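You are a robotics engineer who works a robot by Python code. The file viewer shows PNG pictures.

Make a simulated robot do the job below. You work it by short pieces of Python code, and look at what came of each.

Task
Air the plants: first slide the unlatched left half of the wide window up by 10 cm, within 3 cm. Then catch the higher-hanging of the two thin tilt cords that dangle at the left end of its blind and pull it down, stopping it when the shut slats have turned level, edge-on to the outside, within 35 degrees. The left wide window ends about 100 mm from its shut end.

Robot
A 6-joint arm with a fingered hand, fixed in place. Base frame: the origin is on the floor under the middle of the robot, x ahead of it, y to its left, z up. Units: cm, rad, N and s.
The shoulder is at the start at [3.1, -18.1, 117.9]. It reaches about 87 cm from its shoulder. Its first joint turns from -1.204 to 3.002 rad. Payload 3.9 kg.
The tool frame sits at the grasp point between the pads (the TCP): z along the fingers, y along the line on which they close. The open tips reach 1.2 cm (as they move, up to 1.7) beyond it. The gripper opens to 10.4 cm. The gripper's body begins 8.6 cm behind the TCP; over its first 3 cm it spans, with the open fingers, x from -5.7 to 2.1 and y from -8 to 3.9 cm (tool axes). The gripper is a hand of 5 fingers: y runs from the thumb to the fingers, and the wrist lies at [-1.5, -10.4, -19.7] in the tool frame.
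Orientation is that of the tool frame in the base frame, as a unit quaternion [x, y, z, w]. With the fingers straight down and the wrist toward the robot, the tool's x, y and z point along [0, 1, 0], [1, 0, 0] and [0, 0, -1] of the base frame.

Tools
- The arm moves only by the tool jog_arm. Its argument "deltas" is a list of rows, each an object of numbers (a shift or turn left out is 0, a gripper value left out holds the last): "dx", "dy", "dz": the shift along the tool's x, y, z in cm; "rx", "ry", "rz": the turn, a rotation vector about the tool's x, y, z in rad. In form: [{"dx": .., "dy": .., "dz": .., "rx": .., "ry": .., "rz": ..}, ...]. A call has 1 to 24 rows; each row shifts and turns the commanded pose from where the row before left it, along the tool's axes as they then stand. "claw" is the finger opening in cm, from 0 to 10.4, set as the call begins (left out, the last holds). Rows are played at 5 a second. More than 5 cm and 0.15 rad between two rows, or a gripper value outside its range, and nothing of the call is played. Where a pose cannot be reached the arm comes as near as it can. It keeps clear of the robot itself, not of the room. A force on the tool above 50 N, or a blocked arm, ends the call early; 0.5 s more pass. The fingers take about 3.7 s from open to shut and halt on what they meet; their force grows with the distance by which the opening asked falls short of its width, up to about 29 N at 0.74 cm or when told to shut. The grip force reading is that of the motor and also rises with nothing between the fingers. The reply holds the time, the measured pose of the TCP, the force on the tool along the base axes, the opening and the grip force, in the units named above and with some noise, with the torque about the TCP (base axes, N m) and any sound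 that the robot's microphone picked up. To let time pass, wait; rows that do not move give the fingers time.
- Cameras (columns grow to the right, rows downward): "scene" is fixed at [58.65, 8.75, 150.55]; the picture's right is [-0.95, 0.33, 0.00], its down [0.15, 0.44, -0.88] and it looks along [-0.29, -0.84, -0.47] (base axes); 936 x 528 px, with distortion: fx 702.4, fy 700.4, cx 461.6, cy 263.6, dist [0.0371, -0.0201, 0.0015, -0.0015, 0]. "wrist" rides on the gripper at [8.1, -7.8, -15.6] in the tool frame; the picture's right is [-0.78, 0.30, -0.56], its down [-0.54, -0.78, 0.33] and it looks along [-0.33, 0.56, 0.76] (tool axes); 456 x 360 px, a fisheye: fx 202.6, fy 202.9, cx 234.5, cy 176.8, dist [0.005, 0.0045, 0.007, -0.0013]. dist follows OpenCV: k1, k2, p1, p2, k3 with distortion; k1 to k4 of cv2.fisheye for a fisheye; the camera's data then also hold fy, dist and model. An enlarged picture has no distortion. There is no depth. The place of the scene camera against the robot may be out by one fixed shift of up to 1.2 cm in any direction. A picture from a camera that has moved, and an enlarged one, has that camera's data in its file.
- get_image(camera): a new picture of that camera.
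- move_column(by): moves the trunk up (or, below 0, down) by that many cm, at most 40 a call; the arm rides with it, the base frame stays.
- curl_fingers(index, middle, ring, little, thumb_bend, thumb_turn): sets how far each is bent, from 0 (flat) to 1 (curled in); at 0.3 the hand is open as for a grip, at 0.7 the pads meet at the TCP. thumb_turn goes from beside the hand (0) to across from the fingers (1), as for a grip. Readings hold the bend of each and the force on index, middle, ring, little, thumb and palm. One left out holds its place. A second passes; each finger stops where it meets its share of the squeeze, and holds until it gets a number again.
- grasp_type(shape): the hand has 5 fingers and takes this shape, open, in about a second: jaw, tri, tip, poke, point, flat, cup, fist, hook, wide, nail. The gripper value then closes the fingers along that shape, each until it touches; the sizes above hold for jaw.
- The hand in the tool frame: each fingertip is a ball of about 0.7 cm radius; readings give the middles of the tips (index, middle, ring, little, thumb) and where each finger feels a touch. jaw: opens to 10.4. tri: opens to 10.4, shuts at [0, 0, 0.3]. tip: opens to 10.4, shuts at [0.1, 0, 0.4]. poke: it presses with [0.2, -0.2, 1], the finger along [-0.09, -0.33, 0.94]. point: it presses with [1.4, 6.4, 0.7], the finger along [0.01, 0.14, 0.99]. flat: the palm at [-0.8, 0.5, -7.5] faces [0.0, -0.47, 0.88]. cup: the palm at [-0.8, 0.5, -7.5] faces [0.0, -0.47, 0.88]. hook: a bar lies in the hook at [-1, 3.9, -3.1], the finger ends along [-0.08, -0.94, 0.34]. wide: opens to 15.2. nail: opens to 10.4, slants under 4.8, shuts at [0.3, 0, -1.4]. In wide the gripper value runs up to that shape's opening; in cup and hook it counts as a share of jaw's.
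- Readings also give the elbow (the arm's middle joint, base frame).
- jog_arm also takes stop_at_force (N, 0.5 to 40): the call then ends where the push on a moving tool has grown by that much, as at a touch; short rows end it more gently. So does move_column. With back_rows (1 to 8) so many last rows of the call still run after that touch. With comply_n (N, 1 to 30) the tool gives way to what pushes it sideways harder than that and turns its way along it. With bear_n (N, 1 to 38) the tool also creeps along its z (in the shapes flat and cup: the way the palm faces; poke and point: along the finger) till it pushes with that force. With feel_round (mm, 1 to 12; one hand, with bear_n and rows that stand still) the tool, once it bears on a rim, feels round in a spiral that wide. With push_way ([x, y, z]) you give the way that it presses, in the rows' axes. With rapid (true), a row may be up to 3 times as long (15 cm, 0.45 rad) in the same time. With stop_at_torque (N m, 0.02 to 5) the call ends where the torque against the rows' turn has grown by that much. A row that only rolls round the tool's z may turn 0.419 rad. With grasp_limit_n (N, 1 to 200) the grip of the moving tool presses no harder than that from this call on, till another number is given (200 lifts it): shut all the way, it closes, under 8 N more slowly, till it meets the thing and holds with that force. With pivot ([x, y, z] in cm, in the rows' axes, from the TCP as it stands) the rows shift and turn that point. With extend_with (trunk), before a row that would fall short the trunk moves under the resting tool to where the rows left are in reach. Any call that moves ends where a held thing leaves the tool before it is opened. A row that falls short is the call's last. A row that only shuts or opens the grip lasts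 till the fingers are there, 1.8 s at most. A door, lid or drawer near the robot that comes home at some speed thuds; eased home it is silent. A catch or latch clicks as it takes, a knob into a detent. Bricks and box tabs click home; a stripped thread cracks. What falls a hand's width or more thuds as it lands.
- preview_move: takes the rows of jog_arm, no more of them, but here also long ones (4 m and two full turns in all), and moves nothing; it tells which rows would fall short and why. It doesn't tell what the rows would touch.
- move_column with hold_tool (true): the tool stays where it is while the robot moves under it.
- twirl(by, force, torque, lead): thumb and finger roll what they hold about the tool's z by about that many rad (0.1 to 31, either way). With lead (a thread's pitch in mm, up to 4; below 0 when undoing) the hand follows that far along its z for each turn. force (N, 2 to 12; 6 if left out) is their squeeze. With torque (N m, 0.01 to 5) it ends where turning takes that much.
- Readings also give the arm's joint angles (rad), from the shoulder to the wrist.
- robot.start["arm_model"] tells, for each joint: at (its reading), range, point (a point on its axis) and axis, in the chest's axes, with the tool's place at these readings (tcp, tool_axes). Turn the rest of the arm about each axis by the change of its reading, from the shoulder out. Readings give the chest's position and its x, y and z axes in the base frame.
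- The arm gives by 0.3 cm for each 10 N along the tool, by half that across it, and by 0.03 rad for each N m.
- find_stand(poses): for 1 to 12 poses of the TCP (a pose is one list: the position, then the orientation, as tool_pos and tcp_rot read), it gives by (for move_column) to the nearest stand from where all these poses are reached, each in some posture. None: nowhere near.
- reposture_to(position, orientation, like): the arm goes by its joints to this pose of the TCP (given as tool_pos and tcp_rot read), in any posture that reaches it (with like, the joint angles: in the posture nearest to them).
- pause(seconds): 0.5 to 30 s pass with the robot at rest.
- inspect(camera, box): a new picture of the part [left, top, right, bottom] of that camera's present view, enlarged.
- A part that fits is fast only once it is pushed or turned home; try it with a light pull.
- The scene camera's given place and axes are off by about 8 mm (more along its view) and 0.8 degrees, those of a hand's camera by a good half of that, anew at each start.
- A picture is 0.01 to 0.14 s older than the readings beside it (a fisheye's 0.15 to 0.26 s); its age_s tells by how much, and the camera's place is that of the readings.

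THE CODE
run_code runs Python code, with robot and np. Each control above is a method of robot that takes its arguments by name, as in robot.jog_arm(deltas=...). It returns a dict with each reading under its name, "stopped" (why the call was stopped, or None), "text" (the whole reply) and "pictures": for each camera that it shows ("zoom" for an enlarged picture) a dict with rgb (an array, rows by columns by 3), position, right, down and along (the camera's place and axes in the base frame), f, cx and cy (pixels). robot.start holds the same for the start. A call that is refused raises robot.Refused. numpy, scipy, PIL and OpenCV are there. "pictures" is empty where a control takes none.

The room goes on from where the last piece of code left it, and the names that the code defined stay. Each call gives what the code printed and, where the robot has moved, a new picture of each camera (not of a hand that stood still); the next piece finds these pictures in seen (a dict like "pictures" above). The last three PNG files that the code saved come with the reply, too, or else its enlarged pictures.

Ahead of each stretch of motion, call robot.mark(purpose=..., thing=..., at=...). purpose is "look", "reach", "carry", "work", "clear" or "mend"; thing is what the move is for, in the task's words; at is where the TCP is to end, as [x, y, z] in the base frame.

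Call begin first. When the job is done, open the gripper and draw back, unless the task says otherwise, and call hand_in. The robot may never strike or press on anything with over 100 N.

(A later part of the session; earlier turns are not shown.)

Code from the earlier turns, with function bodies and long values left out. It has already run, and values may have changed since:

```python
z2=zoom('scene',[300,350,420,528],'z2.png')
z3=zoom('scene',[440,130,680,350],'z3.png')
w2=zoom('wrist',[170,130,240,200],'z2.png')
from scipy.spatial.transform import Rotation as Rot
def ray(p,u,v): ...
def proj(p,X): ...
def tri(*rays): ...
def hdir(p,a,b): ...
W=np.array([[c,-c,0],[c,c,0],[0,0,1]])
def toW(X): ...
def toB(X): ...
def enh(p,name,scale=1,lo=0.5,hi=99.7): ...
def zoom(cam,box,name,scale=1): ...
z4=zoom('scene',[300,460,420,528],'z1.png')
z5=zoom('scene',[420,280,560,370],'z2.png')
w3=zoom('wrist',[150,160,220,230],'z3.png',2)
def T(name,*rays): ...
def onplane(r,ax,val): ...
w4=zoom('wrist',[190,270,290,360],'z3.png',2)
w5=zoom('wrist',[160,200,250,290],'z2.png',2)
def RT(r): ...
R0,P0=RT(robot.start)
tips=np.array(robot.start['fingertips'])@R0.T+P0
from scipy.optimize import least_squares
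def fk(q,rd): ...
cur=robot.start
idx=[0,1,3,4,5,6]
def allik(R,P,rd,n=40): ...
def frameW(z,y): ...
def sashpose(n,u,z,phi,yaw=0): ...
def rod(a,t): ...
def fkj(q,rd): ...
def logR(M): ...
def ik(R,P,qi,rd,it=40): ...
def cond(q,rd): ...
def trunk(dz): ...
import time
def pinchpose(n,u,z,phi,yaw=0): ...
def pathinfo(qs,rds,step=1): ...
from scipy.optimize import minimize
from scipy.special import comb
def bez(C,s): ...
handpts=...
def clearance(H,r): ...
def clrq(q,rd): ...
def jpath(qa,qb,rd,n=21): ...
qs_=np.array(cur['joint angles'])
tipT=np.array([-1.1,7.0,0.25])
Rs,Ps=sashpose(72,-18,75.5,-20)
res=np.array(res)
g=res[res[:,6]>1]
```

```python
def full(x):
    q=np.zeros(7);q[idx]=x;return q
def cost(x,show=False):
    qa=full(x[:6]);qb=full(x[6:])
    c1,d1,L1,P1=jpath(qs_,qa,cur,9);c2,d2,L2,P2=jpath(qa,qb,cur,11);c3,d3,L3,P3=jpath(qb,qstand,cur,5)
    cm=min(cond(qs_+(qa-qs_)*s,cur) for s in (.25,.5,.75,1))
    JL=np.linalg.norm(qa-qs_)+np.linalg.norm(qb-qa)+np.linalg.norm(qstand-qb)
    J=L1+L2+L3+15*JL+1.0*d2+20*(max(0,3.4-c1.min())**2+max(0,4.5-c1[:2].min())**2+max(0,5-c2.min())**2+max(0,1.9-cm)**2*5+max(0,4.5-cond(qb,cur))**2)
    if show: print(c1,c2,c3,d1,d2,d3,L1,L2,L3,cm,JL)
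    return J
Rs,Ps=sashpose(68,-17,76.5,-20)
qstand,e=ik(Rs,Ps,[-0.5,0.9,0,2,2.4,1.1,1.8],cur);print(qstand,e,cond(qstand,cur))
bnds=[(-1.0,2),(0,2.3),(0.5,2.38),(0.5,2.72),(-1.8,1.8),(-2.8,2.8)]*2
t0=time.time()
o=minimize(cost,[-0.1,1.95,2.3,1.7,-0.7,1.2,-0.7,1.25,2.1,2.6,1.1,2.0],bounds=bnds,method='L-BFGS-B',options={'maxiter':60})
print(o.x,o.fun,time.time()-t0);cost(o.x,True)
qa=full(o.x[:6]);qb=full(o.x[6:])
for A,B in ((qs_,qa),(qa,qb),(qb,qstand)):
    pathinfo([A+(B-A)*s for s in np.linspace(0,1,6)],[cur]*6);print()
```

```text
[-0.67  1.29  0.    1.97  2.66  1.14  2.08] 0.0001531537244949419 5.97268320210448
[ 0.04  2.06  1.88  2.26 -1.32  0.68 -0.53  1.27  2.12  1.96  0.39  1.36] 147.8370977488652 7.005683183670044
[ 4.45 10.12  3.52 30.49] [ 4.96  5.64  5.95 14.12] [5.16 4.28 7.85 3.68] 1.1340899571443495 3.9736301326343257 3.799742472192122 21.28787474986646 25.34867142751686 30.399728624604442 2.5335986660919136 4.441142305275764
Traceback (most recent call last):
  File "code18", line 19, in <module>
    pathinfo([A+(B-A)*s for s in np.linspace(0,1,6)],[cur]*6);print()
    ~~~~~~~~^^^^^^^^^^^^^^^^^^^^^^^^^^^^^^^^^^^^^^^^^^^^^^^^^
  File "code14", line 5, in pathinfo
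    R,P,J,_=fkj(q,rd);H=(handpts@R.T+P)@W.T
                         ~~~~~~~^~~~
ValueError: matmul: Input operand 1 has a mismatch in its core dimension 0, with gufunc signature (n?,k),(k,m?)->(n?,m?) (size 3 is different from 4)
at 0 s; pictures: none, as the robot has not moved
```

```python
def pathinfo(qs,rd):
    for q in qs:
        R,P,J,_=fkj(q,rd)
        print(q[idx],'tcp',toW(P),'clr',clrq(q,rd)[0].round(1),'c %.1f'%cond(q,rd),'z',toW(R[:,2]),'cam',toW(R@[-.33,.56,.76]))
for A,B in ((qs_,qa),(qa,qb),(qb,qstand)):
    pathinfo([A+(B-A)*s for s in np.linspace(0,1,6)],cur);print()
def rows_from(R,P,poses):
    out=[]
    for R2,P2 in poses:
        d=R.T@(P2-P);r=Rot.from_matrix(R.T@R2).as_rotvec()
        out.append(dict(dx=float(d[0]),dy=float(d[1]),dz=float(d[2]),rx=float(r[0]),ry=float(r[1]),rz=float(r[2])))
        R,P=R2,P2
    return out
def rowmax(rows): return max(np.linalg.norm([r['dx'],r['dy'],r['dz']]) for r in rows),max(np.linalg.norm([r['rx'],r['ry'],r['rz']]) for r in rows)
def ease(n,k=0.6):
    s=np.arange(1,n+1)/n;return s-k*np.sin(2*np.pi*s)/(2*np.pi)
def line(R,P,R2,P2,n,k=0.6):
    rv=Rot.from_matrix(R.T@R2).as_rotvec()
    return [(R@Rot.from_rotvec(rv*s).as_matrix(),P+(P2-P)*s) for s in ease(n,k)]
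Ra,Pa=fkj(qa,cur)[:2]
rows=rows_from(R0,P0,line(R0,P0,Ra,Pa,9))
print(rowmax(rows));print(robot.preview_move(deltas=rows)['text'])
print(jpath(qa,qstand,cur)[:3])
```

```text
[ 0.81  1.79  1.87  1.8  -1.59  0.28] tcp [ 59.74  -9.79 125.52] clr [ 5.4 13.1  3.5 52.6] c 2.0 z [ 0. -0. -1.] cam [ 0.63  0.16 -0.76]
[ 0.66  1.84  1.87  1.89 -1.54  0.36] tcp [ 58.97  -7.98 121.71] clr [ 4.5 11.8  4.  47.8] c 2.4 z [-0.15 -0.03 -0.99] cam [ 0.51  0.11 -0.85]
[ 0.5   1.9   1.87  1.99 -1.48  0.44] tcp [ 57.86  -6.41 117.9 ] clr [ 4.6 11.2  5.1 43.1] c 2.8 z [-0.3  -0.06 -0.95] cam [ 0.38  0.05 -0.92]
[ 0.35  1.95  1.88  2.08 -1.43  0.52] tcp [ 56.45  -5.06 114.13] clr [ 5.5 11.3  6.1 38.4] c 3.2 z [-0.45 -0.07 -0.89] cam [ 0.24 -0.01 -0.97]
[ 0.19  2.    1.88  2.17 -1.37  0.6 ] tcp [ 54.78  -3.94 110.39] clr [ 6.2 11.1  6.9 34.1] c 3.5 z [-0.58 -0.08 -0.81] cam [ 0.09 -0.08 -0.99]
[ 0.04  2.06  1.88  2.26 -1.32  0.68] tcp [ 52.87  -3.04 106.71] clr [ 5.3 10.1  6.2 30.5] c 3.8 z [-0.69 -0.07 -0.72] cam [-0.06 -0.15 -0.99]

[ 0.04  2.06  1.88  2.26 -1.32  0.68] tcp [ 52.87  -3.04 106.71] clr [ 5.3 10.1  6.2 30.5] c 3.8 z [-0.69 -0.07 -0.72] cam [-0.06 -0.15 -0.99]
[-0.08  1.9   1.93  2.2  -0.98  0.81] tcp [53.76  3.3  99.91] clr [ 5.   7.8  6.1 23.8] c 1.6 z [-0.7   0.24 -0.67] cam [-0.09  0.12 -0.99]
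[-0.19  1.74  1.98  2.14 -0.64  0.95] tcp [54.07  8.43 95.34] clr [ 5.   6.5  7.3 19.2] c -0.1 z [-0.65  0.55 -0.52] cam [-0.1   0.39 -0.92]
[-0.31  1.58  2.03  2.08 -0.29  1.09] tcp [54.53 11.47 92.78] clr [ 5.5  6.5  9.3 16.4] c -1.0 z [-0.51  0.81 -0.29] cam [-0.05  0.63 -0.77]
[-0.42  1.43  2.07  2.02  0.05  1.23] tcp [55.46 11.65 91.61] clr [ 6.9  6.7 10.2 14.9] c 0.7 z [-0.28  0.96 -0.  ] cam [ 0.07  0.81 -0.58]
[-0.53  1.27  2.12  1.96  0.39  1.36] tcp [56.54  8.48 91.09] clr [ 6.7  5.6 10.2 14.1] c 4.4 z [0.04 0.96 0.27] cam [ 0.28  0.88 -0.38]

[-0.53  1.27  2.12  1.96  0.39  1.36] tcp [56.54  8.48 91.09] clr [ 6.7  5.6 10.2 14.1] c 4.4 z [0.04 0.96 0.27] cam [ 0.28  0.88 -0.38]
[-0.56  1.27  2.09  2.1   0.54  1.51] tcp [60.09  4.75 90.22] clr [ 4.9  4.1  8.2 11.9] c 5.0 z [0.29 0.88 0.36] cam [ 0.4   0.86 -0.32]
[-0.59  1.28  2.06  2.24  0.69  1.65] tcp [63.06  0.01 88.76] clr [7.8 6.3 7.6 9.6] c 5.3 z [0.54 0.74 0.41] cam [ 0.54  0.79 -0.28]
[-0.61  1.28  2.03  2.38  0.84  1.79] tcp [65.1  -5.56 86.9 ] clr [12.8 10.9  8.9  7.4] c 5.6 z [0.74 0.53 0.41] cam [ 0.68  0.68 -0.26]
[-0.64  1.29  2.    2.52  0.99  1.94] tcp [ 65.91 -11.71  84.88] clr [17.  15.8 11.3  5.4] c 5.8 z [0.88 0.28 0.38] cam [ 0.81  0.53 -0.26]
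[-0.67  1.29  1.97  2.66  1.14  2.08] tcp [ 65.37 -18.1   82.99] clr [21.5 21.4 14.3  3.7] c 6.0 z [ 0.94 -0.    0.34] cam [ 0.91  0.33 -0.27]

(np.float64(3.7362485352856827), np.float64(0.1501339953701199))
every row is in reach
fingertips at the last pose, as now bent (base frame): [[39.6, -39.9, 103.0], [38.9, -41.4, 102.4], [38.3, -43.0, 102.4], [38.6, -45.1, 103.5], [30.9, -38.2, 110.6]]
(array([-1.57, -1.93,  0.73,  3.68]), np.float64(19.179540642114393), np.float64(56.967972683519235))
at 0 s; pictures: scene, wrist
```

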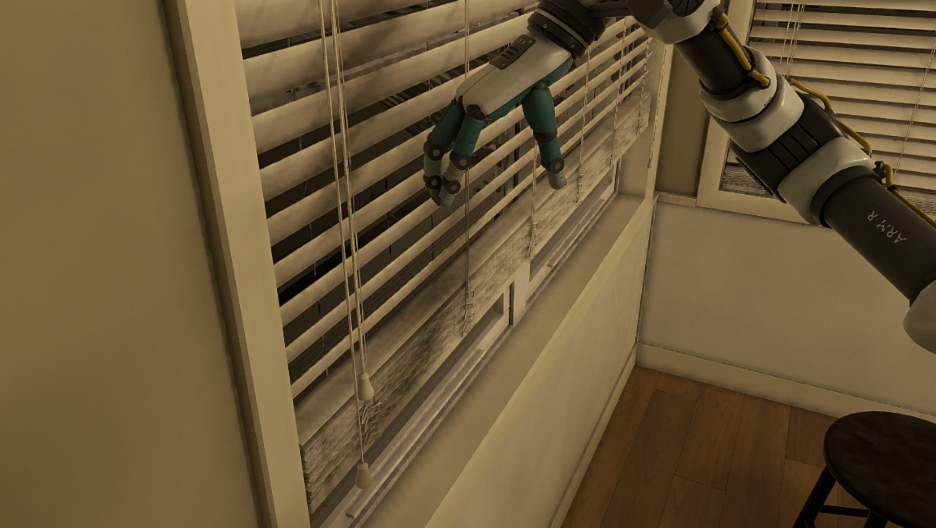

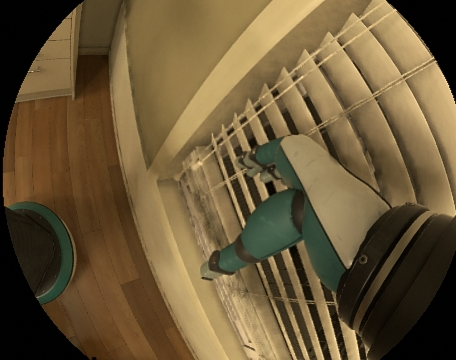

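```python
def show(r):
    global cur
    cur=r;R,P=RT(r)
    print('t',r['t'],'stop',r['stopped'],'tcpW',toW(P),'F_W',toW(r['wrist_force']),'M',r['moment'])
    print(' q',r['joint angles'],'chest',r['chest position'],'bend',r['bend'],'ff',r['finger forces'],'open',r['opening'])
    print(' tipsW',((np.array(r['fingertips'])@R.T+P)@W.T).round(2).tolist())
    ex={k:v for k,v in r.items() if k not in robot.start and k!='pictures'}
    if ex: print(' ',ex)
    return r
robot.mark(purpose='reach',thing='lift rail of the left half of the wide window',at=[float(v) for v in sashpose(78.8,-19,74.3,-20)[1]])
r=show(robot.curl_fingers(index=0.24,middle=0.25,ring=0.245,little=0.24,thumb_bend=0.1,thumb_turn=0.0))
print(r['fingertips'])
R,P=RT(r)
rows=rows_from(R,P,line(R,P,Ra,Pa,10))
r=show(robot.jog_arm(deltas=rows))
print(r['pictures'].keys())
print(jpath(r['joint angles'],qb,r)[:3])
```

```text
t 2.2 stop None tcpW [ 59.98  -9.85 125.52] F_W [ 0.42 -0.57  1.2 ] M [-0.02, 0.0, 0.0]
 q [0.773, 1.84, 0.0, 1.861, 1.841, -1.543, 0.276] chest [-0.99, -0.53, 118.03] bend [0.25, 0.25, 0.24, 0.23, 0.09, 0.3] ff [0.0, 0.0, 0.0, 0.0, 0.0, 0.0] open 14.43
 tipsW [[64.16, -4.81, 125.49], [65.58, -5.83, 125.22], [66.79, -7.01, 125.83], [67.47, -8.64, 127.68], [49.18, -7.66, 130.45]]
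  {'mean force': [0.11, 0.02, 0.01]}
[[0.61, 6.52, 0.01], [-1.11, 6.8, 0.28], [-2.8, 6.82, -0.33], [-4.44, 6.14, -2.18], [9.19, -6.1, -4.91]]
t 4.7 stop None tcpW [ 53.24  -3.02 106.68] F_W [-0.28 -0.85 -0.5 ] M [0.02, 0.0, -0.02]
 q [0.047, 2.056, 0.0, 1.892, 2.257, -1.319, 0.682] chest [-0.82, -0.44, 118.14] bend [0.25, 0.25, 0.24, 0.23, 0.01, 0.05] ff [0.0, 0.1, 0.0, 0.0, 0.0, 0.0] open 15.74
 tipsW [[57.34, 0.09, 102.45], [57.81, -1.49, 101.76], [58.78, -3.0, 101.81], [60.14, -4.65, 103.23], [53.15, 5.72, 118.28]]
  {"joints allow a turn about the tool's z of": [0.873, -0.873]}
dict_keys([])
(array([ 4.89,  5.63,  6.14, 14.18]), np.float64(4.20629822056208), np.float64(25.589427493982022))
at 5 s; pictures: scene, wrist
```

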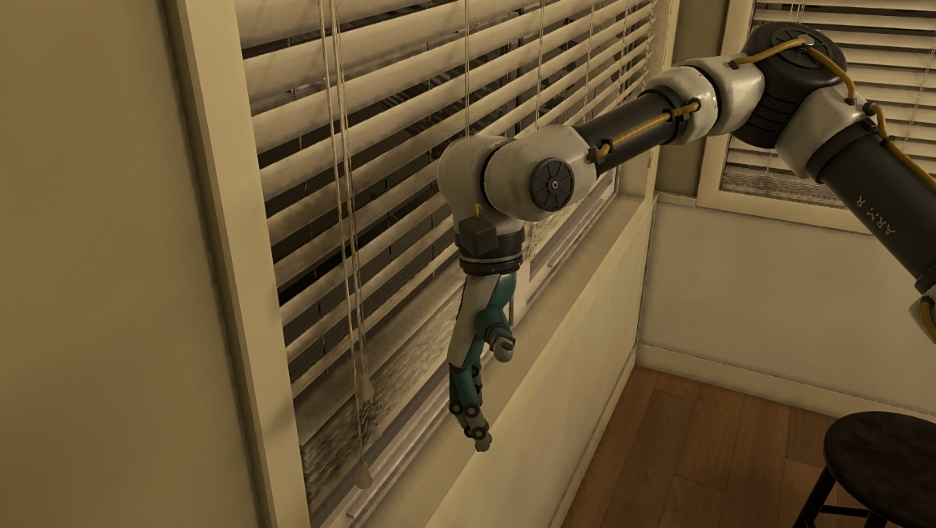

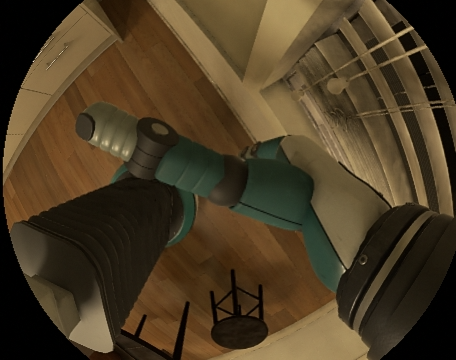

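```python
rA=cur;print(cur['fingertips'])
wa1=zoom('wrist',[250,30,370,150],'z1.png',2)
wa2=zoom('wrist',[280,80,370,170],'z2.png',2)
za=zoom('scene',[420,300,560,460],'z3.png')
R,P=RT(cur);tipsA=np.array(cur['fingertips'])@R.T+P
print(proj(za,tipsA))
for nm,X in (('hi',[49.5,-47.97,105.86]),('hitop',[49.5,-48,108.19]),('lo',[50.54,-46.99,95.11]),('rail',[50.18,-60.4,76]),('stack',[56.3,-46.33,102.34])): print(nm,proj(wa1,np.array(X))*2,proj(wa2,np.array(X))*2)
```

```text
[[0.65, 6.63, 0.01], [-1.11, 6.8, 0.28], [-2.8, 6.82, -0.33], [-4.44, 6.14, -2.18], [10.64, -4.39, -8.85]]
[[408.63 482.53]
 [416.31 462.55]
 [408.77 421.7 ]
 [392.64 342.83]
 [471.4  180.07]]
hi [[509.51 566.6 ]] [[520.04 220.22]]
hitop [[599.12 520.14]] [[652.8  151.39]]
lo [[262.54 642.9 ]] [[154.12 333.27]]
rail [[379.68 799.96]] [[327.68 565.97]]
stack [[419.67 270.7 ]] [[ 386.93 -218.19]]
at 5 s; pictures: z1.png, z2.png, z3.png
```

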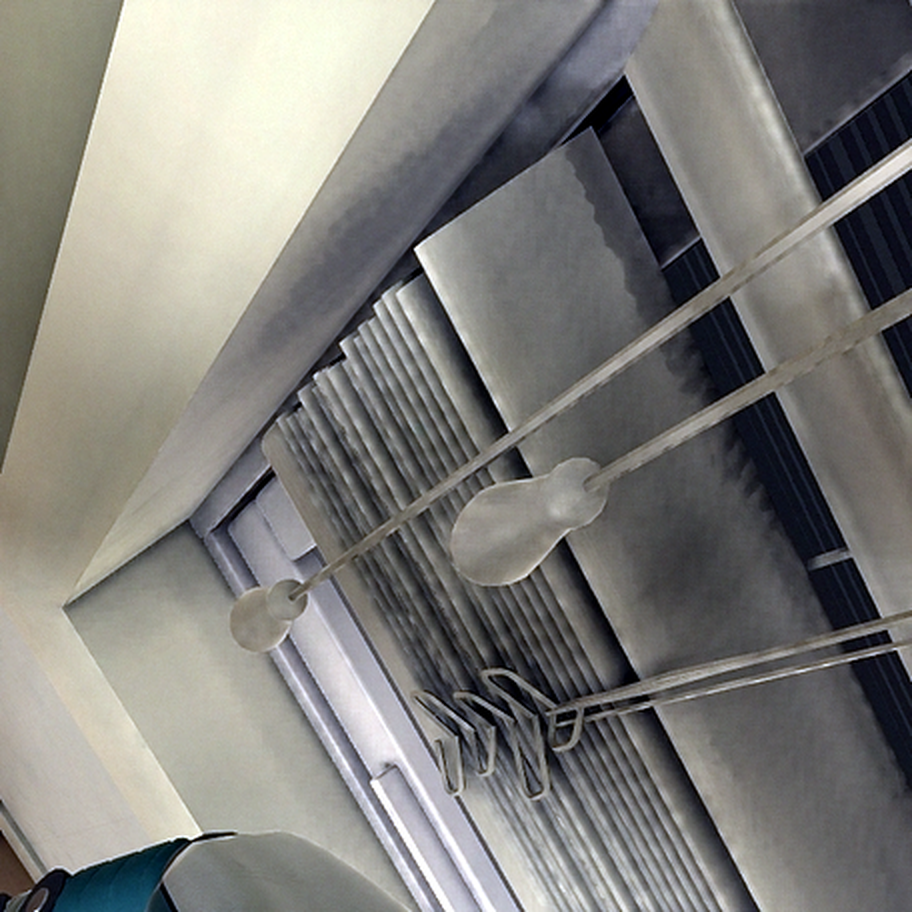

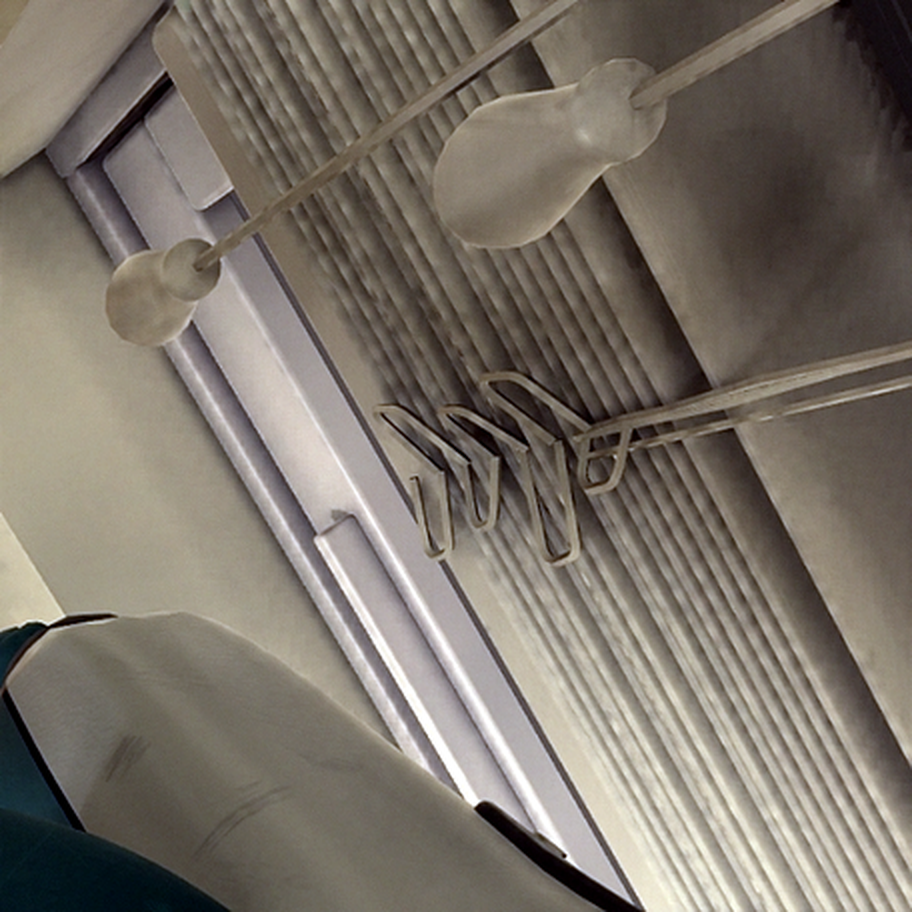

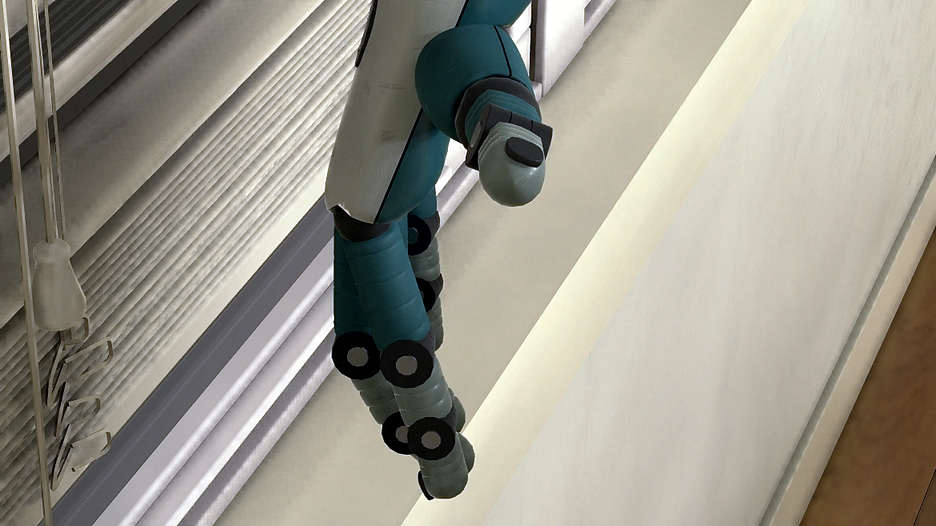

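```python
handpts=np.array([[0.6,6.7,0,.8],[-1.1,6.9,.3,.9],[-2.8,6.9,-.3,.9],[-4.5,6.2,-2.2,.9],[10.6,-4.4,-8.85,1],[5.5,-3.5,-9,1.5],[1.3,3,-7.5,1.3],[-4.6,3,-8,1.3],[8.1,-8.5,-17,3.5],[-1.5,-5.5,-14.5,3.5],[-1.5,-10.4,-19.7,5.5]])
cl=jpath(cur['joint angles'],qb,cur)[0];print(cl)
assert cl.min()>4
Rb,Pb=fkj(qb,cur)[:2]
r=show(robot.reposture_to(position=[float(v) for v in Pb],orientation=[float(v) for v in Rot.from_matrix(Rb).as_quat()],like=[float(v) for v in qb]))
print(qb)
```

```text
[ 4.89  5.71  6.14 14.53]
t 8.5 stop None tcpW [56.46  8.73 91.19] F_W [ 0.14 -0.42 -0.2 ] M [0.0, 0.0, 0.02]
 q [-0.534, 1.285, 0.0, 2.133, 2.004, 0.4, 1.337] chest [-0.82, -0.53, 118.05] bend [0.25, 0.25, 0.24, 0.22, 0.01, 0.05] ff [0.0, 0.0, 0.0, 0.0, 0.0, 0.0] open 15.75
 tipsW [[62.16, 9.46, 87.82], [61.26, 10.15, 86.44], [60.19, 10.03, 84.94], [58.65, 8.48, 83.62], [58.98, -2.86, 99.56]]
[-0.53  1.27  0.    2.12  1.96  0.39  1.36]
at 9 s; pictures: scene, wrist
```

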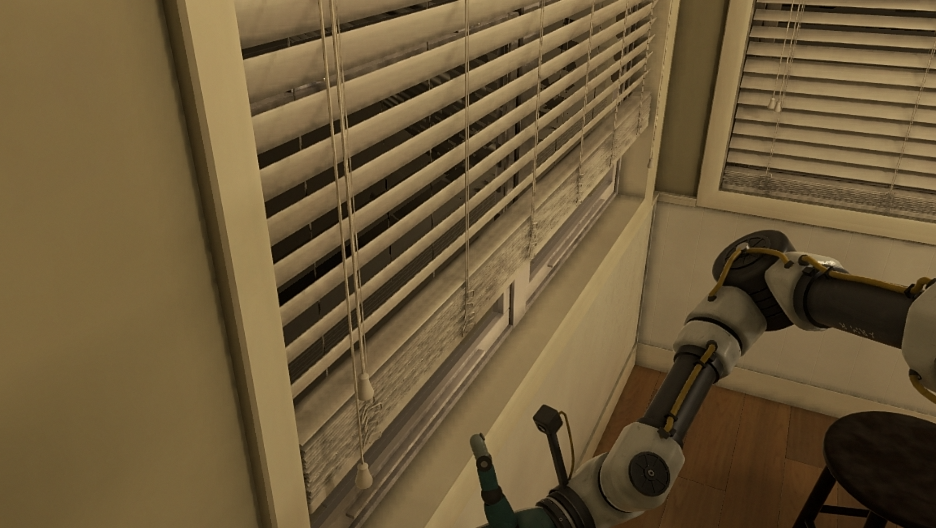

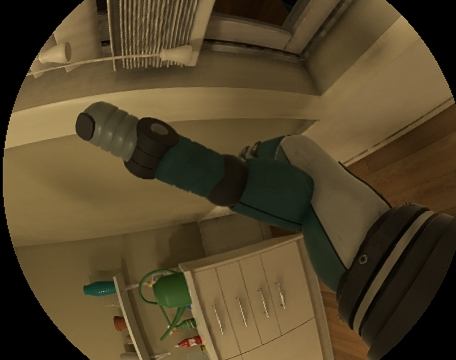

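```python
rB=cur;wB=seen['wrist'];sB=seen['scene']
wb1=zoom('wrist',[160,0,340,100],'z1.png',2)
wb2=zoom('wrist',[30,10,130,100],'z2.png',2)
zb=zoom('scene',[430,400,560,500],'z3.png')
R,P=RT(cur);tipsB=np.array(cur['fingertips'])@R.T+P
print(proj(zb,tipsB))
for p in (wb1,wb2): print({k:v for k,v in p.items() if k!='rgb'})
for nm,X in (('hi',[49.5,-47.97,105.86]),('hitop',[49.5,-48,108.19]),('lotop',[50.5,-46.96,97.64]),('rail',[50.18,-60.4,76]),('stack',[56.3,-46.33,102.34])): print(nm,proj(wb1,np.array(X))*2,proj(wb2,np.array(X))*2)
```

```text
[[-102.01 1070.2 ]
 [ -76.39 1166.97]
 [ -20.85 1235.49]
 [  92.03 1244.39]
 [ 333.81  238.66]]
{'position': array([ 32.17, -45.08,  97.66]), 'right': array([-0.4 , -0.05, -0.92]), 'down': array([-0.42,  0.9 ,  0.13]), 'along': array([ 0.82,  0.43, -0.38]), 'f': 344.1, 'cx': 181.1, 'cy': 526.2, 'age_s': 0.235}
{'position': array([ 32.17, -45.08,  97.66]), 'right': array([-0.4 , -0.05, -0.92]), 'down': array([-0.42,  0.9 ,  0.13]), 'along': array([ 0.82,  0.43, -0.38]), 'f': 267.3, 'cx': 573.0, 'cy': 573.0, 'age_s': 0.235}
hi [[-638.92  438.32]] [[368.32 668.98]]
hitop [[-904.44  398.09]] [[162.06 637.72]]
lotop [[ 13.64 599.18]] [[875.24 793.94]]
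rail [[931.12  32.24]] [[1587.94  353.53]]
stack [[-184.34  634.57]] [[721.44 821.42]]
at 9 s; pictures: z1.png, z2.png, z3.png
```

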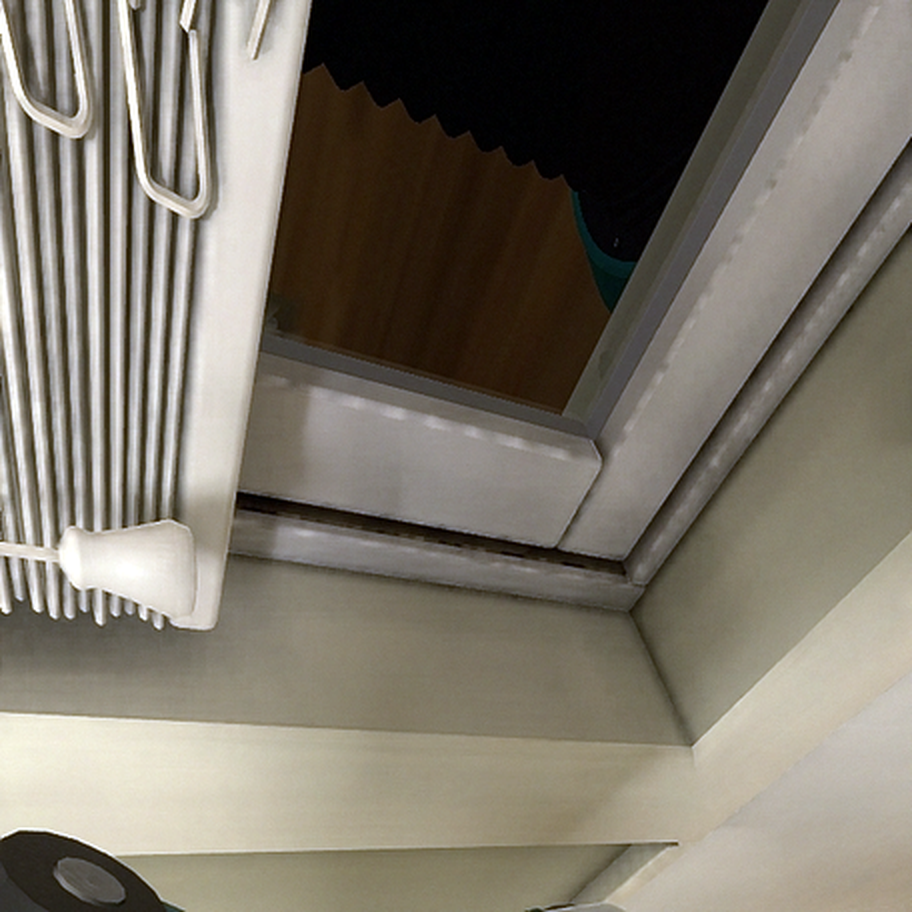

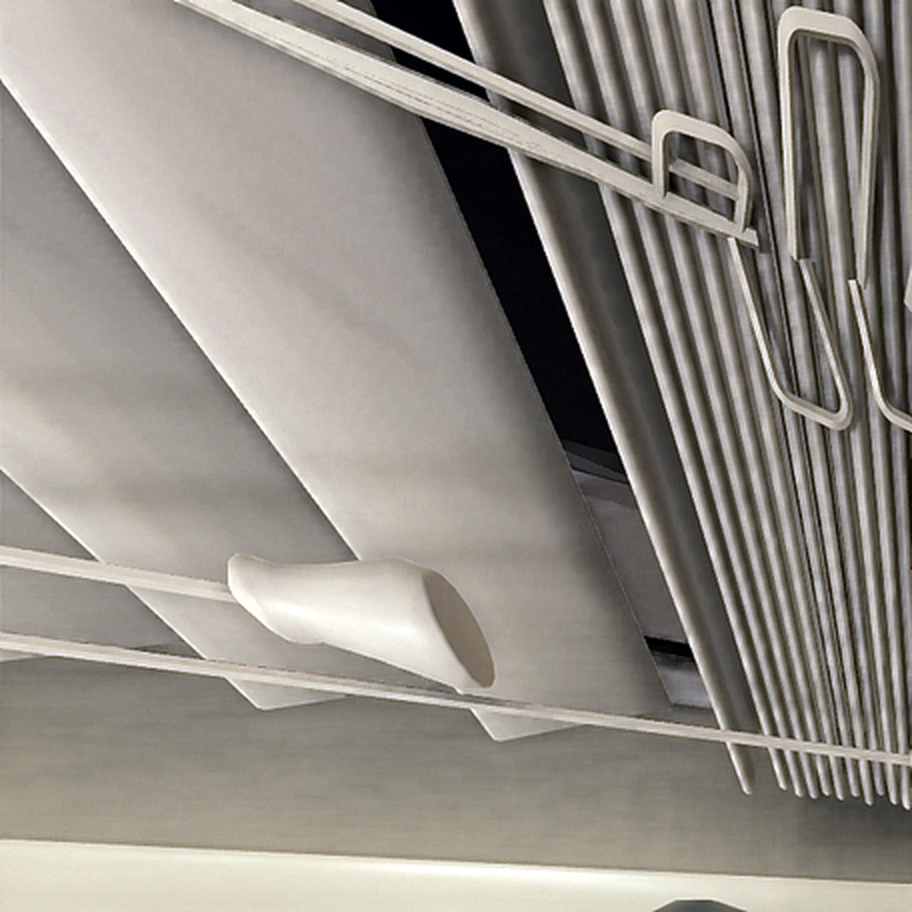

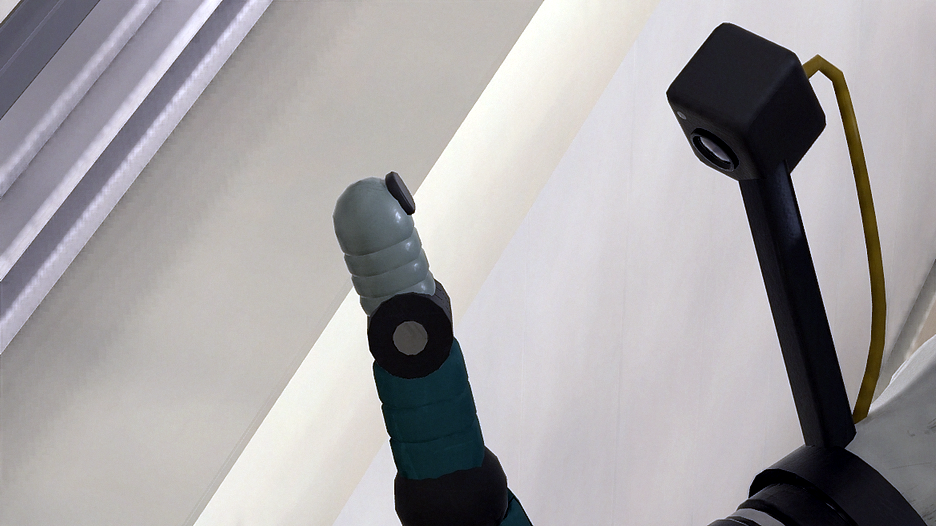

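```python
def h2(x,y): return ((x+.5)/2-.5,(y+.5)/2-.5)
# obs: (point, view id, picture, px, sigma px)
OBS=[]
def add(pt,*l):
    for v,p,uv in l: OBS.append((pt,v,p,uv))
add('hitop',('S',z2,(478,72)),('0',w3,h2(686,50)),('A',wa2,h2(637,99)))
add('lotop',('S',z4,(485,35)),('0',w3,h2(434,192)),('A',wa2,h2(199,267)),('B',wb1,h2(59,554)))
add('stack',('S',z2,(297,283)),('0',w2,(177,118)),('A',wa1,h2(415,250)),('B',wb2,h2(748,794)))
add('railF',('S',z4,(424,431)),('0',w3,h2(571,711)),('A',wa2,h2(318,539)))
add('railB',('S',z4,(361,405)),('0',w3,h2(612,698)),('A',wa2,h2(354,517)))
add('sillF',('0',w3,h2(117,277)),('A',wa1,h2(64,606)),('B',wb1,h2(692,746)))
add('sillB',('A',wa2,h2(46,151)),('B',wb1,h2(631,612)))
add('blindB',('S',z4,(92,413)),('0',w3,h2(455,55)),('A',wa2,h2(153,40)),('B',wb1,h2(214,628)))
add('stileR',('0',w3,h2(510,321)),('A',wa2,h2(199,210)),('B',wb1,h2(601,462)))
add('stileL',('0',w3,h2(472,226)),('A',wa2,h2(144,120)),('B',wb1,h2(557,549)))
add('sashBL',('A',wa2,h2(102,167)),('B',wb1,h2(624,561)))
add('railFR',('S',z5,(438,413)),('0',w4,h2(408,416)))
add('railBR',('S',z5,(401,403)),('0',w4,h2(427,399)))
add('sashBR',('S',z5,(577,260)),('0',w4,h2(486,663)))
add('frameBR',('S',z5,(599,288)),('0',w4,h2(466,672)))
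KN=[(tips[4],'S',z3,(461,122),'0'),(tips[0],'S',z3,(197,168),'0'),(tipsA[4],'S',za,(512,175),'A'),(tipsA[0],'S',za,(444,476),'A'),(tipsB[4],'S',zb,(373,216),'B'),
    (tips[4],'0',w5,h2(505,675),'0'),(tipsB[4],'B',wB,(99,123),'B')]
def camaxes(p): return Rot.from_matrix(np.array([p['right'],p['down'],p['along']]).T).as_matrix()
def corr_ray(p,uv,v,par):
    o,d=ray(p,*uv);C=camaxes(p)
    e=par['S'] if v=='S' else par['W']+par.get(v,0)
    return o+C@e[:3],C@Rot.from_rotvec(e[3:]).apply(C.T@d)
def bundle(extra=None):
    names=sorted({o[0] for o in OBS});views=sorted({o[1] for o in OBS}-{'S'})
    X0=[tri(*[ray(o[2],*o[3]) for o in OBS if o[0]==n])[0] for n in names]
    pre=[(ray(o[2],*o[3]),camaxes(o[2])) for o in OBS];preK=[(ray(o[2],*o[3]),camaxes(o[2])) for o in KN]
    def unpack(x):
        par={'S':x[:6],'W':x[6:12]}
        for i,v in enumerate(views): par[v]=x[12+6*i:18+6*i]
        X=dict(zip(names,x[12+6*len(views):].reshape(-1,3)));return par,X
    def rr(pr,v,par,X,sig0):
        (o,d),C=pr;e=par['S'] if v=='S' else par['W']+par[v]
        o=o+C@e[:3];d=d+np.cross(C@e[3:],d)
        return np.cross(X-o,d)/np.hypot(sig0,0.0008*np.linalg.norm(X-o))
    def f(x):
        par,X=unpack(x);r=[par['S'][:3]/.8,par['S'][3:]/.01,par['W'][:3]/.3,par['W'][3:]/.006]
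        for v in views: r+=[par[v][:3]/.04,par[v][3:]/.0015]
        for o,pr in zip(OBS,pre): r.append(rr(pr,o[1],par,X[o[0]],0.04))
        for o,pr in zip(KN,preK): r.append(rr(pr,o[1],par,o[0],0.1))
        for a,b in (('railF','railFR'),('railB','railBR'),('railF','railB'),('sillF','sillB'),('sashBL','sashBR'),('stileL','stileR')): r.append([(X[a][2]-X[b][2])/.1])
        if extra: r.append(extra(X))
        return np.concatenate(r)
    s=least_squares(f,np.r_[np.zeros(12+6*len(views)),np.ravel(X0)],loss='soft_l1',f_scale=2,x_scale='jac')
    par,X=unpack(s.x);cov=np.linalg.pinv(s.jac.T@s.jac);sd=unpack(np.sqrt(np.diag(cov)))
    print('cost',s.cost,len(s.fun))
    for k,v in par.items(): print(k,v[:3],np.degrees(v[3:]))
    for n in names: print(n,toW(X[n]),'sd',sd[1][n],[round(float(np.linalg.norm(rr(pr,o[1],par,X[n],.04))),1) for o,pr in zip(OBS,pre) if o[0]==n])
    print([round(float(np.linalg.norm(rr(pr,o[1],par,o[0],.1))),1) for o,pr in zip(KN,preK)])
    return par,X
par,X=bundle()
```

```text
cost 21.986528771815287 183
S [-0.83 -0.02 -0.36] [-0.22 -0.12 -0.12]
W [ 0.17  0.24 -0.08] [-0.13  0.39  0.29]
0 [-0.01 -0.01  0.02] [ 0.07 -0.01 -0.  ]
A [ 0.03  0.   -0.02] [-0.07  0.05  0.03]
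B [-0.02  0.01 -0.  ] [-0.01 -0.02 -0.  ]
blindB [73.9   7.06 91.66] sd [0.12 0.07 0.09] [0.5, 0.2, 0.1, 0.3]
frameBR [ 80.4  -66.71  69.41] sd [0.25 0.63 0.55] [0.3, 0.2]
hitop [ 70.05   1.09 107.3 ] sd [0.09 0.08 0.1 ] [0.1, 0.5, 0.4]
lotop [70.07  2.51 96.37] sd [0.1  0.07 0.08] [0.1, 0.8, 0.7, 0.4]
railB [81.03 -7.52 74.13] sd [0.15 0.16 0.22] [0.4, 0.2, 0.3]
railBR [ 81.07 -51.03  74.13] sd [0.18 0.33 0.24] [0.4, 0.3]
railF [79.63 -7.47 74.14] sd [0.15 0.16 0.22] [0.3, 0.5, 0.7]
railFR [ 79.69 -50.99  74.14] sd [0.18 0.33 0.24] [0.2, 0.1]
sashBL [81.22  7.51 70.91] sd [0.24 0.14 0.29] [0.2, 0.2]
sashBR [ 81.02 -66.06  70.89] sd [0.2  0.46 0.3 ] [0.6, 0.3]
sillB [80.56  9.33 69.19] sd [0.25 0.14 0.31] [0.6, 0.5]
sillF [72.42  9.47 69.16] sd [0.21 0.1  0.31] [0.3, 0.5, 0.3]
stack [ 73.77   7.19 101.33] sd [0.1  0.06 0.07] [0.3, 0.7, 0.7, 0.1]
stileL [81.25  7.51 74.82] sd [0.22 0.13 0.24] [1.5, 1.5, 0.5]
stileR [81.4   4.17 74.89] sd [0.21 0.14 0.23] [1.1, 0.5, 1.1]
[1.1, 0.9, 1.2, 1.7, 1.5, 4.6, 0.9]
at 9 s; pictures: none, as the robot has not moved
```

```python
def clearance(H,r):
    n,u,z=H.T
    d_cord=np.sqrt((n-70.05)**2+np.maximum(np.abs(u-1.8)-.7,0)**2+np.maximum(93.5-z,0)**2)-1
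    d_left=np.hypot(np.maximum(70-n,0),np.maximum(9.3-u,0))+np.minimum(70-n,0)*(u>9.3)
    d_blind=np.hypot(np.maximum(73.6-n,0),np.maximum(91.6-z,0))+np.minimum(73.6-n,0)*(z>91.6)
    d_sill=np.hypot(np.maximum(70-n,0),np.maximum(z-69.3,0))+np.minimum(70-n,0)*(z<69.3)
    return np.array([(d-r).min() for d in (d_cord,d_left,d_blind,d_sill)])
tipT=np.array(cur['fingertips'][1])
def check(poses,rd=None,step=1):
    rd=rd or cur;q=np.array(cur['joint angles'])
    for i,(R,P) in enumerate(poses):
        q,e=ik(R,P,q,rd)
        if i%step==0 or i==len(poses)-1: print(q[idx],'e %.2f c %.1f'%(e,cond(q,rd)),'tcp',toW(P),clrq(q,rd)[0].round(1))
R,P=RT(cur)
Rs,Ps=sashpose(73,-20,73,-20,3)
rv=Rot.from_matrix(R.T@Rs).as_rotvec()
t0_=P+R@tipT;t1_=Ps+Rs@tipT
ss=ease(14)
tp=bez([t0_,toB([64,-12,76]),t1_],ss)
poses=[(R@Rot.from_rotvec(rv*s).as_matrix(),None) for s in ss]
poses=[(Rk,t-Rk@tipT) for (Rk,_),t in zip(poses,tp)]
check(poses+[sashpose(80.3,-20,72.15,-20,3),sashpose(80.3,-20,75,-20,3)])
rows=rows_from(R,P,poses);print(rowmax(rows))
print(robot.preview_move(deltas=rows_from(R,P,poses+[sashpose(80.3,-20,72.15,-20,3),sashpose(80.3,-20,77,-20,3),sashpose(80.3,-20,83,-20,3)]))['text'])
```

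```text
[-0.58  1.27  2.12  1.93  0.45  1.43] e 0.00 c 4.7 tcp [56.67  7.47 90.63] [ 9.7  6.9 11.3 16.8]
[-0.62  1.27  2.11  1.88  0.51  1.5 ] e 0.00 c 4.7 tcp [56.96  5.9  89.93] [ 9.3  7.2 11.4 16.2]
[-0.67  1.25  2.1   1.83  0.57  1.58] e 0.00 c 4.6 tcp [57.4   3.78 89.  ] [ 9.3  8.  11.7 15.2]
[-0.71  1.22  2.07  1.79  0.63  1.67] e 0.00 c 4.8 tcp [58.06  1.04 87.81] [10.   9.4 12.  13.9]
[-0.74  1.17  2.03  1.78  0.69  1.76] e 0.00 c 5.2 tcp [59.   -2.23 86.43] [11.5 11.5 12.6 12.2]
[-0.74  1.13  1.98  1.81  0.74  1.85] e 0.00 c 5.8 tcp [60.24 -5.79 84.96] [14.1 14.2 13.4 10.4]
[-0.74  1.1   1.93  1.87  0.78  1.93] e 0.00 c 6.4 tcp [61.76 -9.33 83.54] [17.  16.8 14.2  8.5]
[-0.72  1.09  1.89  1.97  0.81  1.99] e 0.00 c 6.9 tcp [ 63.45 -12.55  82.3 ] [19.7 19.4 14.8  6.6]
[-0.69  1.1   1.84  2.1   0.83  2.03] e 0.00 c 7.4 tcp [ 65.17 -15.27  81.3 ] [21.9 21.2 15.3  5. ]
[-0.65  1.11  1.8   2.22  0.84  2.06] e 0.00 c 7.8 tcp [ 66.75 -17.38  80.55] [23.4 22.5 15.6  3.8]
[-0.62  1.12  1.77  2.33  0.84  2.08] e 0.00 c 8.0 tcp [ 68.08 -18.92  80.03] [24.2 23.5 15.7  3.2]
[-0.59  1.13  1.73  2.41  0.83  2.08] e 0.00 c 8.1 tcp [ 69.11 -19.98  79.69] [24.8 24.2 15.7  2.8]
[-0.56  1.14  1.71  2.47  0.83  2.08] e 0.00 c 8.2 tcp [ 69.87 -20.7   79.46] [25.2 24.8 15.7  2.6]
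[-0.54  1.15  1.69  2.52  0.82  2.08] e 0.00 c 8.2 tcp [ 70.47 -21.24  79.29] [24.6 25.1 15.7  2.5]
[-0.23  1.02  1.37  2.55  0.53  1.87] e 0.00 c 7.7 tcp [ 77.77 -21.24  78.44] [22.4 25.  11.2  1.7]
[-0.31  1.13  1.46  2.64  0.6   1.91] e 0.00 c 8.2 tcp [ 77.77 -21.24  81.29] [21.3 25.   9.5  4.5]
(np.float64(4.099534162073749), np.float64(0.16234745000688644))
would fall short: row 17 (row 17: the arm can't take that pose from this posture; short by 0.7 cm and 0.0 rad; another posture of the arm reaches the last pose; with extend_with the robot looks for a place from which the rows are in reach)
fingertips at the last pose, as now bent (base frame): [[41.2, -72.2, 83.2], [42.7, -71.1, 83.1], [43.5, -69.4, 82.9], [43.0, -66.9, 82.8], [25.6, -71.6, 90.5]]
at 9 s; pictures: scene, wrist
```

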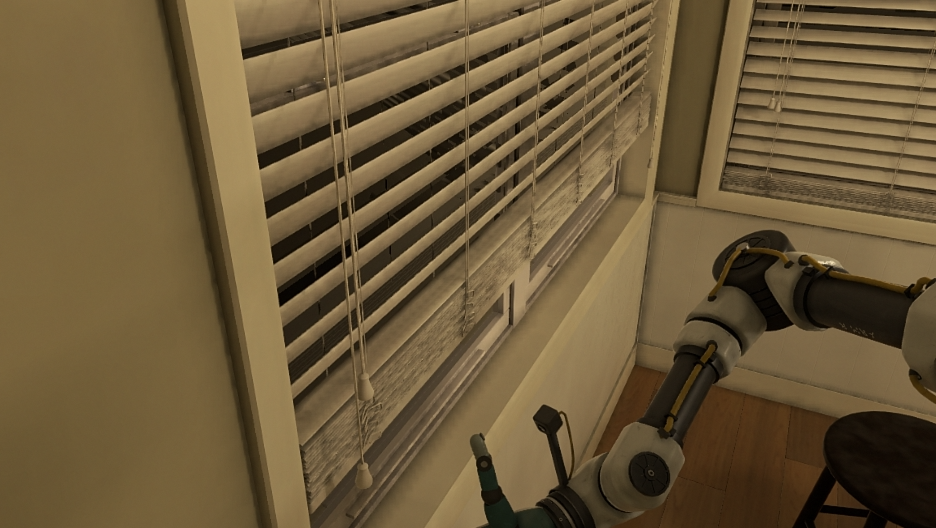

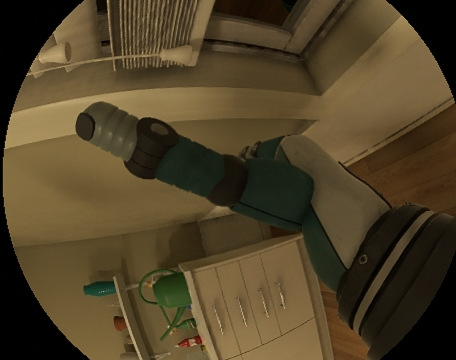

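```python
U=-23
R,P=RT(cur)
Rs,Ps=sashpose(74.5,U,72.8,-20,3)
rv=Rot.from_matrix(R.T@Rs).as_rotvec()
ss=ease(16)
tp=bez([P+R@tipT,toB([64,-13,75.5]),Ps+Rs@tipT],ss)
poses=[R@Rot.from_rotvec(rv*s).as_matrix() for s in ss]
poses=[(Rk,t-Rk@tipT) for Rk,t in zip(poses,tp)]
check(poses+[sashpose(80.3,U,72.15,-20,3),sashpose(80.3,U,75,-20,3)],step=2)
rows=rows_from(R,P,poses);print(rowmax(rows))
pv=robot.preview_move(deltas=rows)['text'];print(pv)
assert pv.startswith('every')
r=show(robot.jog_arm(deltas=rows))
rC=cur
wc1=zoom('wrist',[190,60,350,200],'z1.png',2)
zc=zoom('scene',[380,400,520,510],'z2.png')
```

```text
[-0.58  1.27  2.12  1.93  0.44  1.42] e 0.00 c 4.6 tcp [56.64  7.59 90.68] [ 9.7  6.9 11.3 16.8]
[-0.66  1.26  2.1   1.83  0.55  1.57] e 0.00 c 4.6 tcp [57.23  4.44 89.29] [ 9.2  7.7 11.6 15.5]
[-0.74  1.2   2.04  1.76  0.67  1.73] e 0.00 c 4.8 tcp [58.45 -0.63 87.13] [10.6 10.4 12.3 13.1]
[-0.76  1.13  1.95  1.78  0.76  1.91] e 0.00 c 5.7 tcp [60.66 -7.2  84.5 ] [15.1 15.3 13.6  9.8]
[-0.74  1.1   1.85  1.92  0.81  2.05] e 0.00 c 6.6 tcp [ 63.77 -13.73  82.13] [20.5 20.5 14.4  6.3]
[-0.69  1.12  1.76  2.13  0.82  2.15] e 0.00 c 7.3 tcp [ 67.08 -18.81  80.51] [24.4 24.1 14.9  3.6]
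[-0.63  1.15  1.68  2.31  0.8   2.18] e 0.00 c 7.7 tcp [ 69.72 -21.98  79.63] [26.3 26.4 15.   2.6]
[-0.58  1.17  1.63  2.43  0.77  2.18] e 0.00 c 7.9 tcp [ 71.37 -23.67  79.22] [26.6 27.7 14.8  2.4]
[-0.29  1.06  1.35  2.48  0.51  2.01] e 0.00 c 7.3 tcp [ 77.77 -24.24  78.44] [24.8 28.  11.4  1.7]
[-0.38  1.18  1.44  2.57  0.58  2.05] e 0.00 c 7.6 tcp [ 77.77 -24.24  81.29] [23.8 28.   9.5  4.5]
(np.float64(3.89150712053668), np.float64(0.1424709390526338))
every row is in reach
fingertips at the last pose, as now bent (base frame): [[35.0, -70.2, 73.0], [36.5, -69.1, 72.9], [37.3, -67.4, 72.7], [36.9, -64.9, 72.6], [19.4, -69.6, 80.3]]
t 12.1 stop None tcpW [ 72.   -24.17  78.96] F_W [-0.21 -0.49  0.  ] M [-0.03, 0.02, -0.01]
 q [-0.56, 1.171, 0.0, 1.613, 2.471, 0.768, 2.173] chest [-0.8, -0.59, 118.03] bend [0.25, 0.25, 0.24, 0.22, 0.01, 0.05] ff [0.0, 0.1, 0.0, 0.1, 0.0, 0.1] open 15.74
 tipsW [[74.34, -24.7, 72.75], [74.56, -22.93, 72.68], [73.94, -21.2, 72.47], [71.85, -19.74, 72.44], [62.75, -35.31, 80.01]]
  {"joints allow a turn about the tool's z of": [0.349, -1.92]}
at 12 s; pictures: scene, wrist, z1.png, z2.png
```

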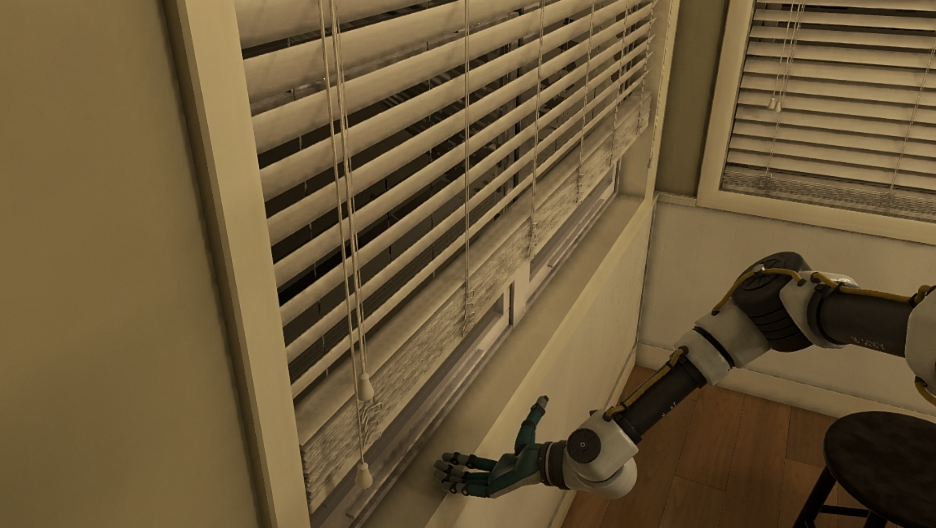

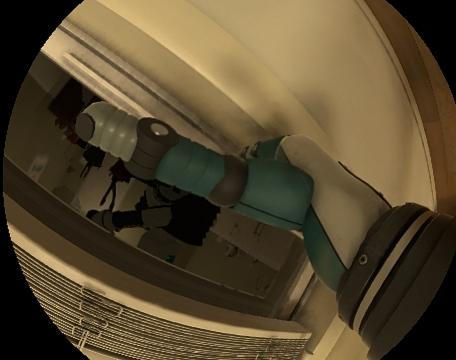

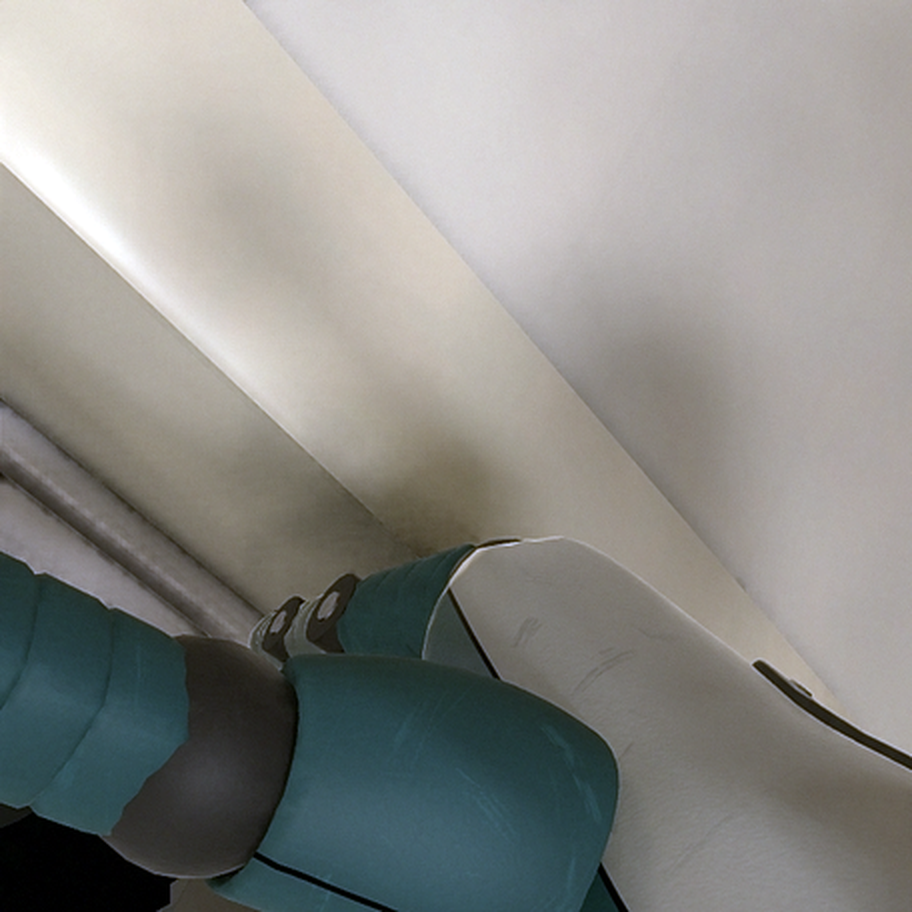

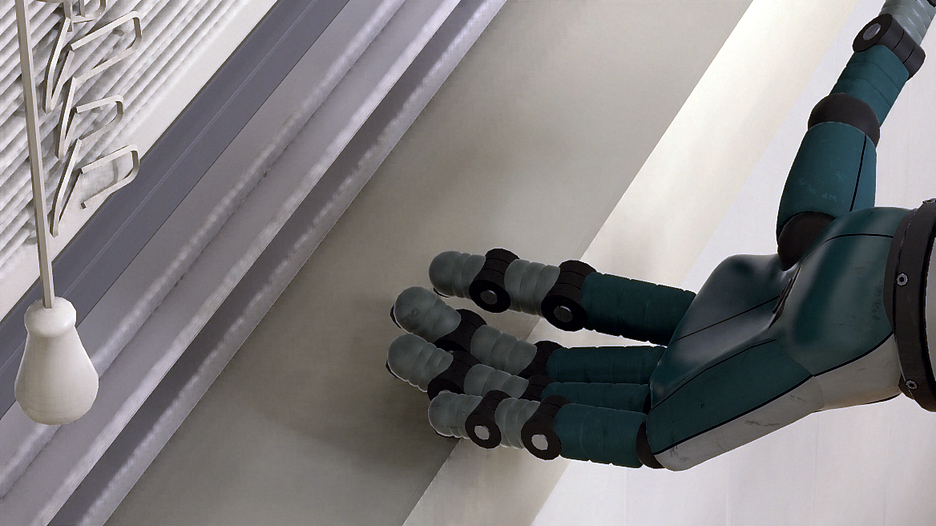

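```python
wc2=zoom('wrist',[45,25,125,95],'z1.png',2)
wc3=zoom('wrist',[120,60,200,140],'z2.png',2)
wc4=zoom('wrist',[260,250,350,355],'z3.png',2)
for n in ('railFR','railBR','blindB','stileR','stileL'): print(n,proj(wc2,X[n])*2,proj(wc4,X[n])*2)
```

```text
railFR [[469.99 681.52]] [[-1163.29 -1146.24]]
railBR [[497.42 714.19]] [[-1118.21 -1092.55]]
blindB [[1483.9  1750.77]] [[503.06 611.05]]
stileR [[1437.49 1386.09]] [[426.78  11.71]]
stileL [[1465.4  1403.57]] [[472.66  40.45]]
at 12 s; pictures: z1.png, z2.png, z3.png
```

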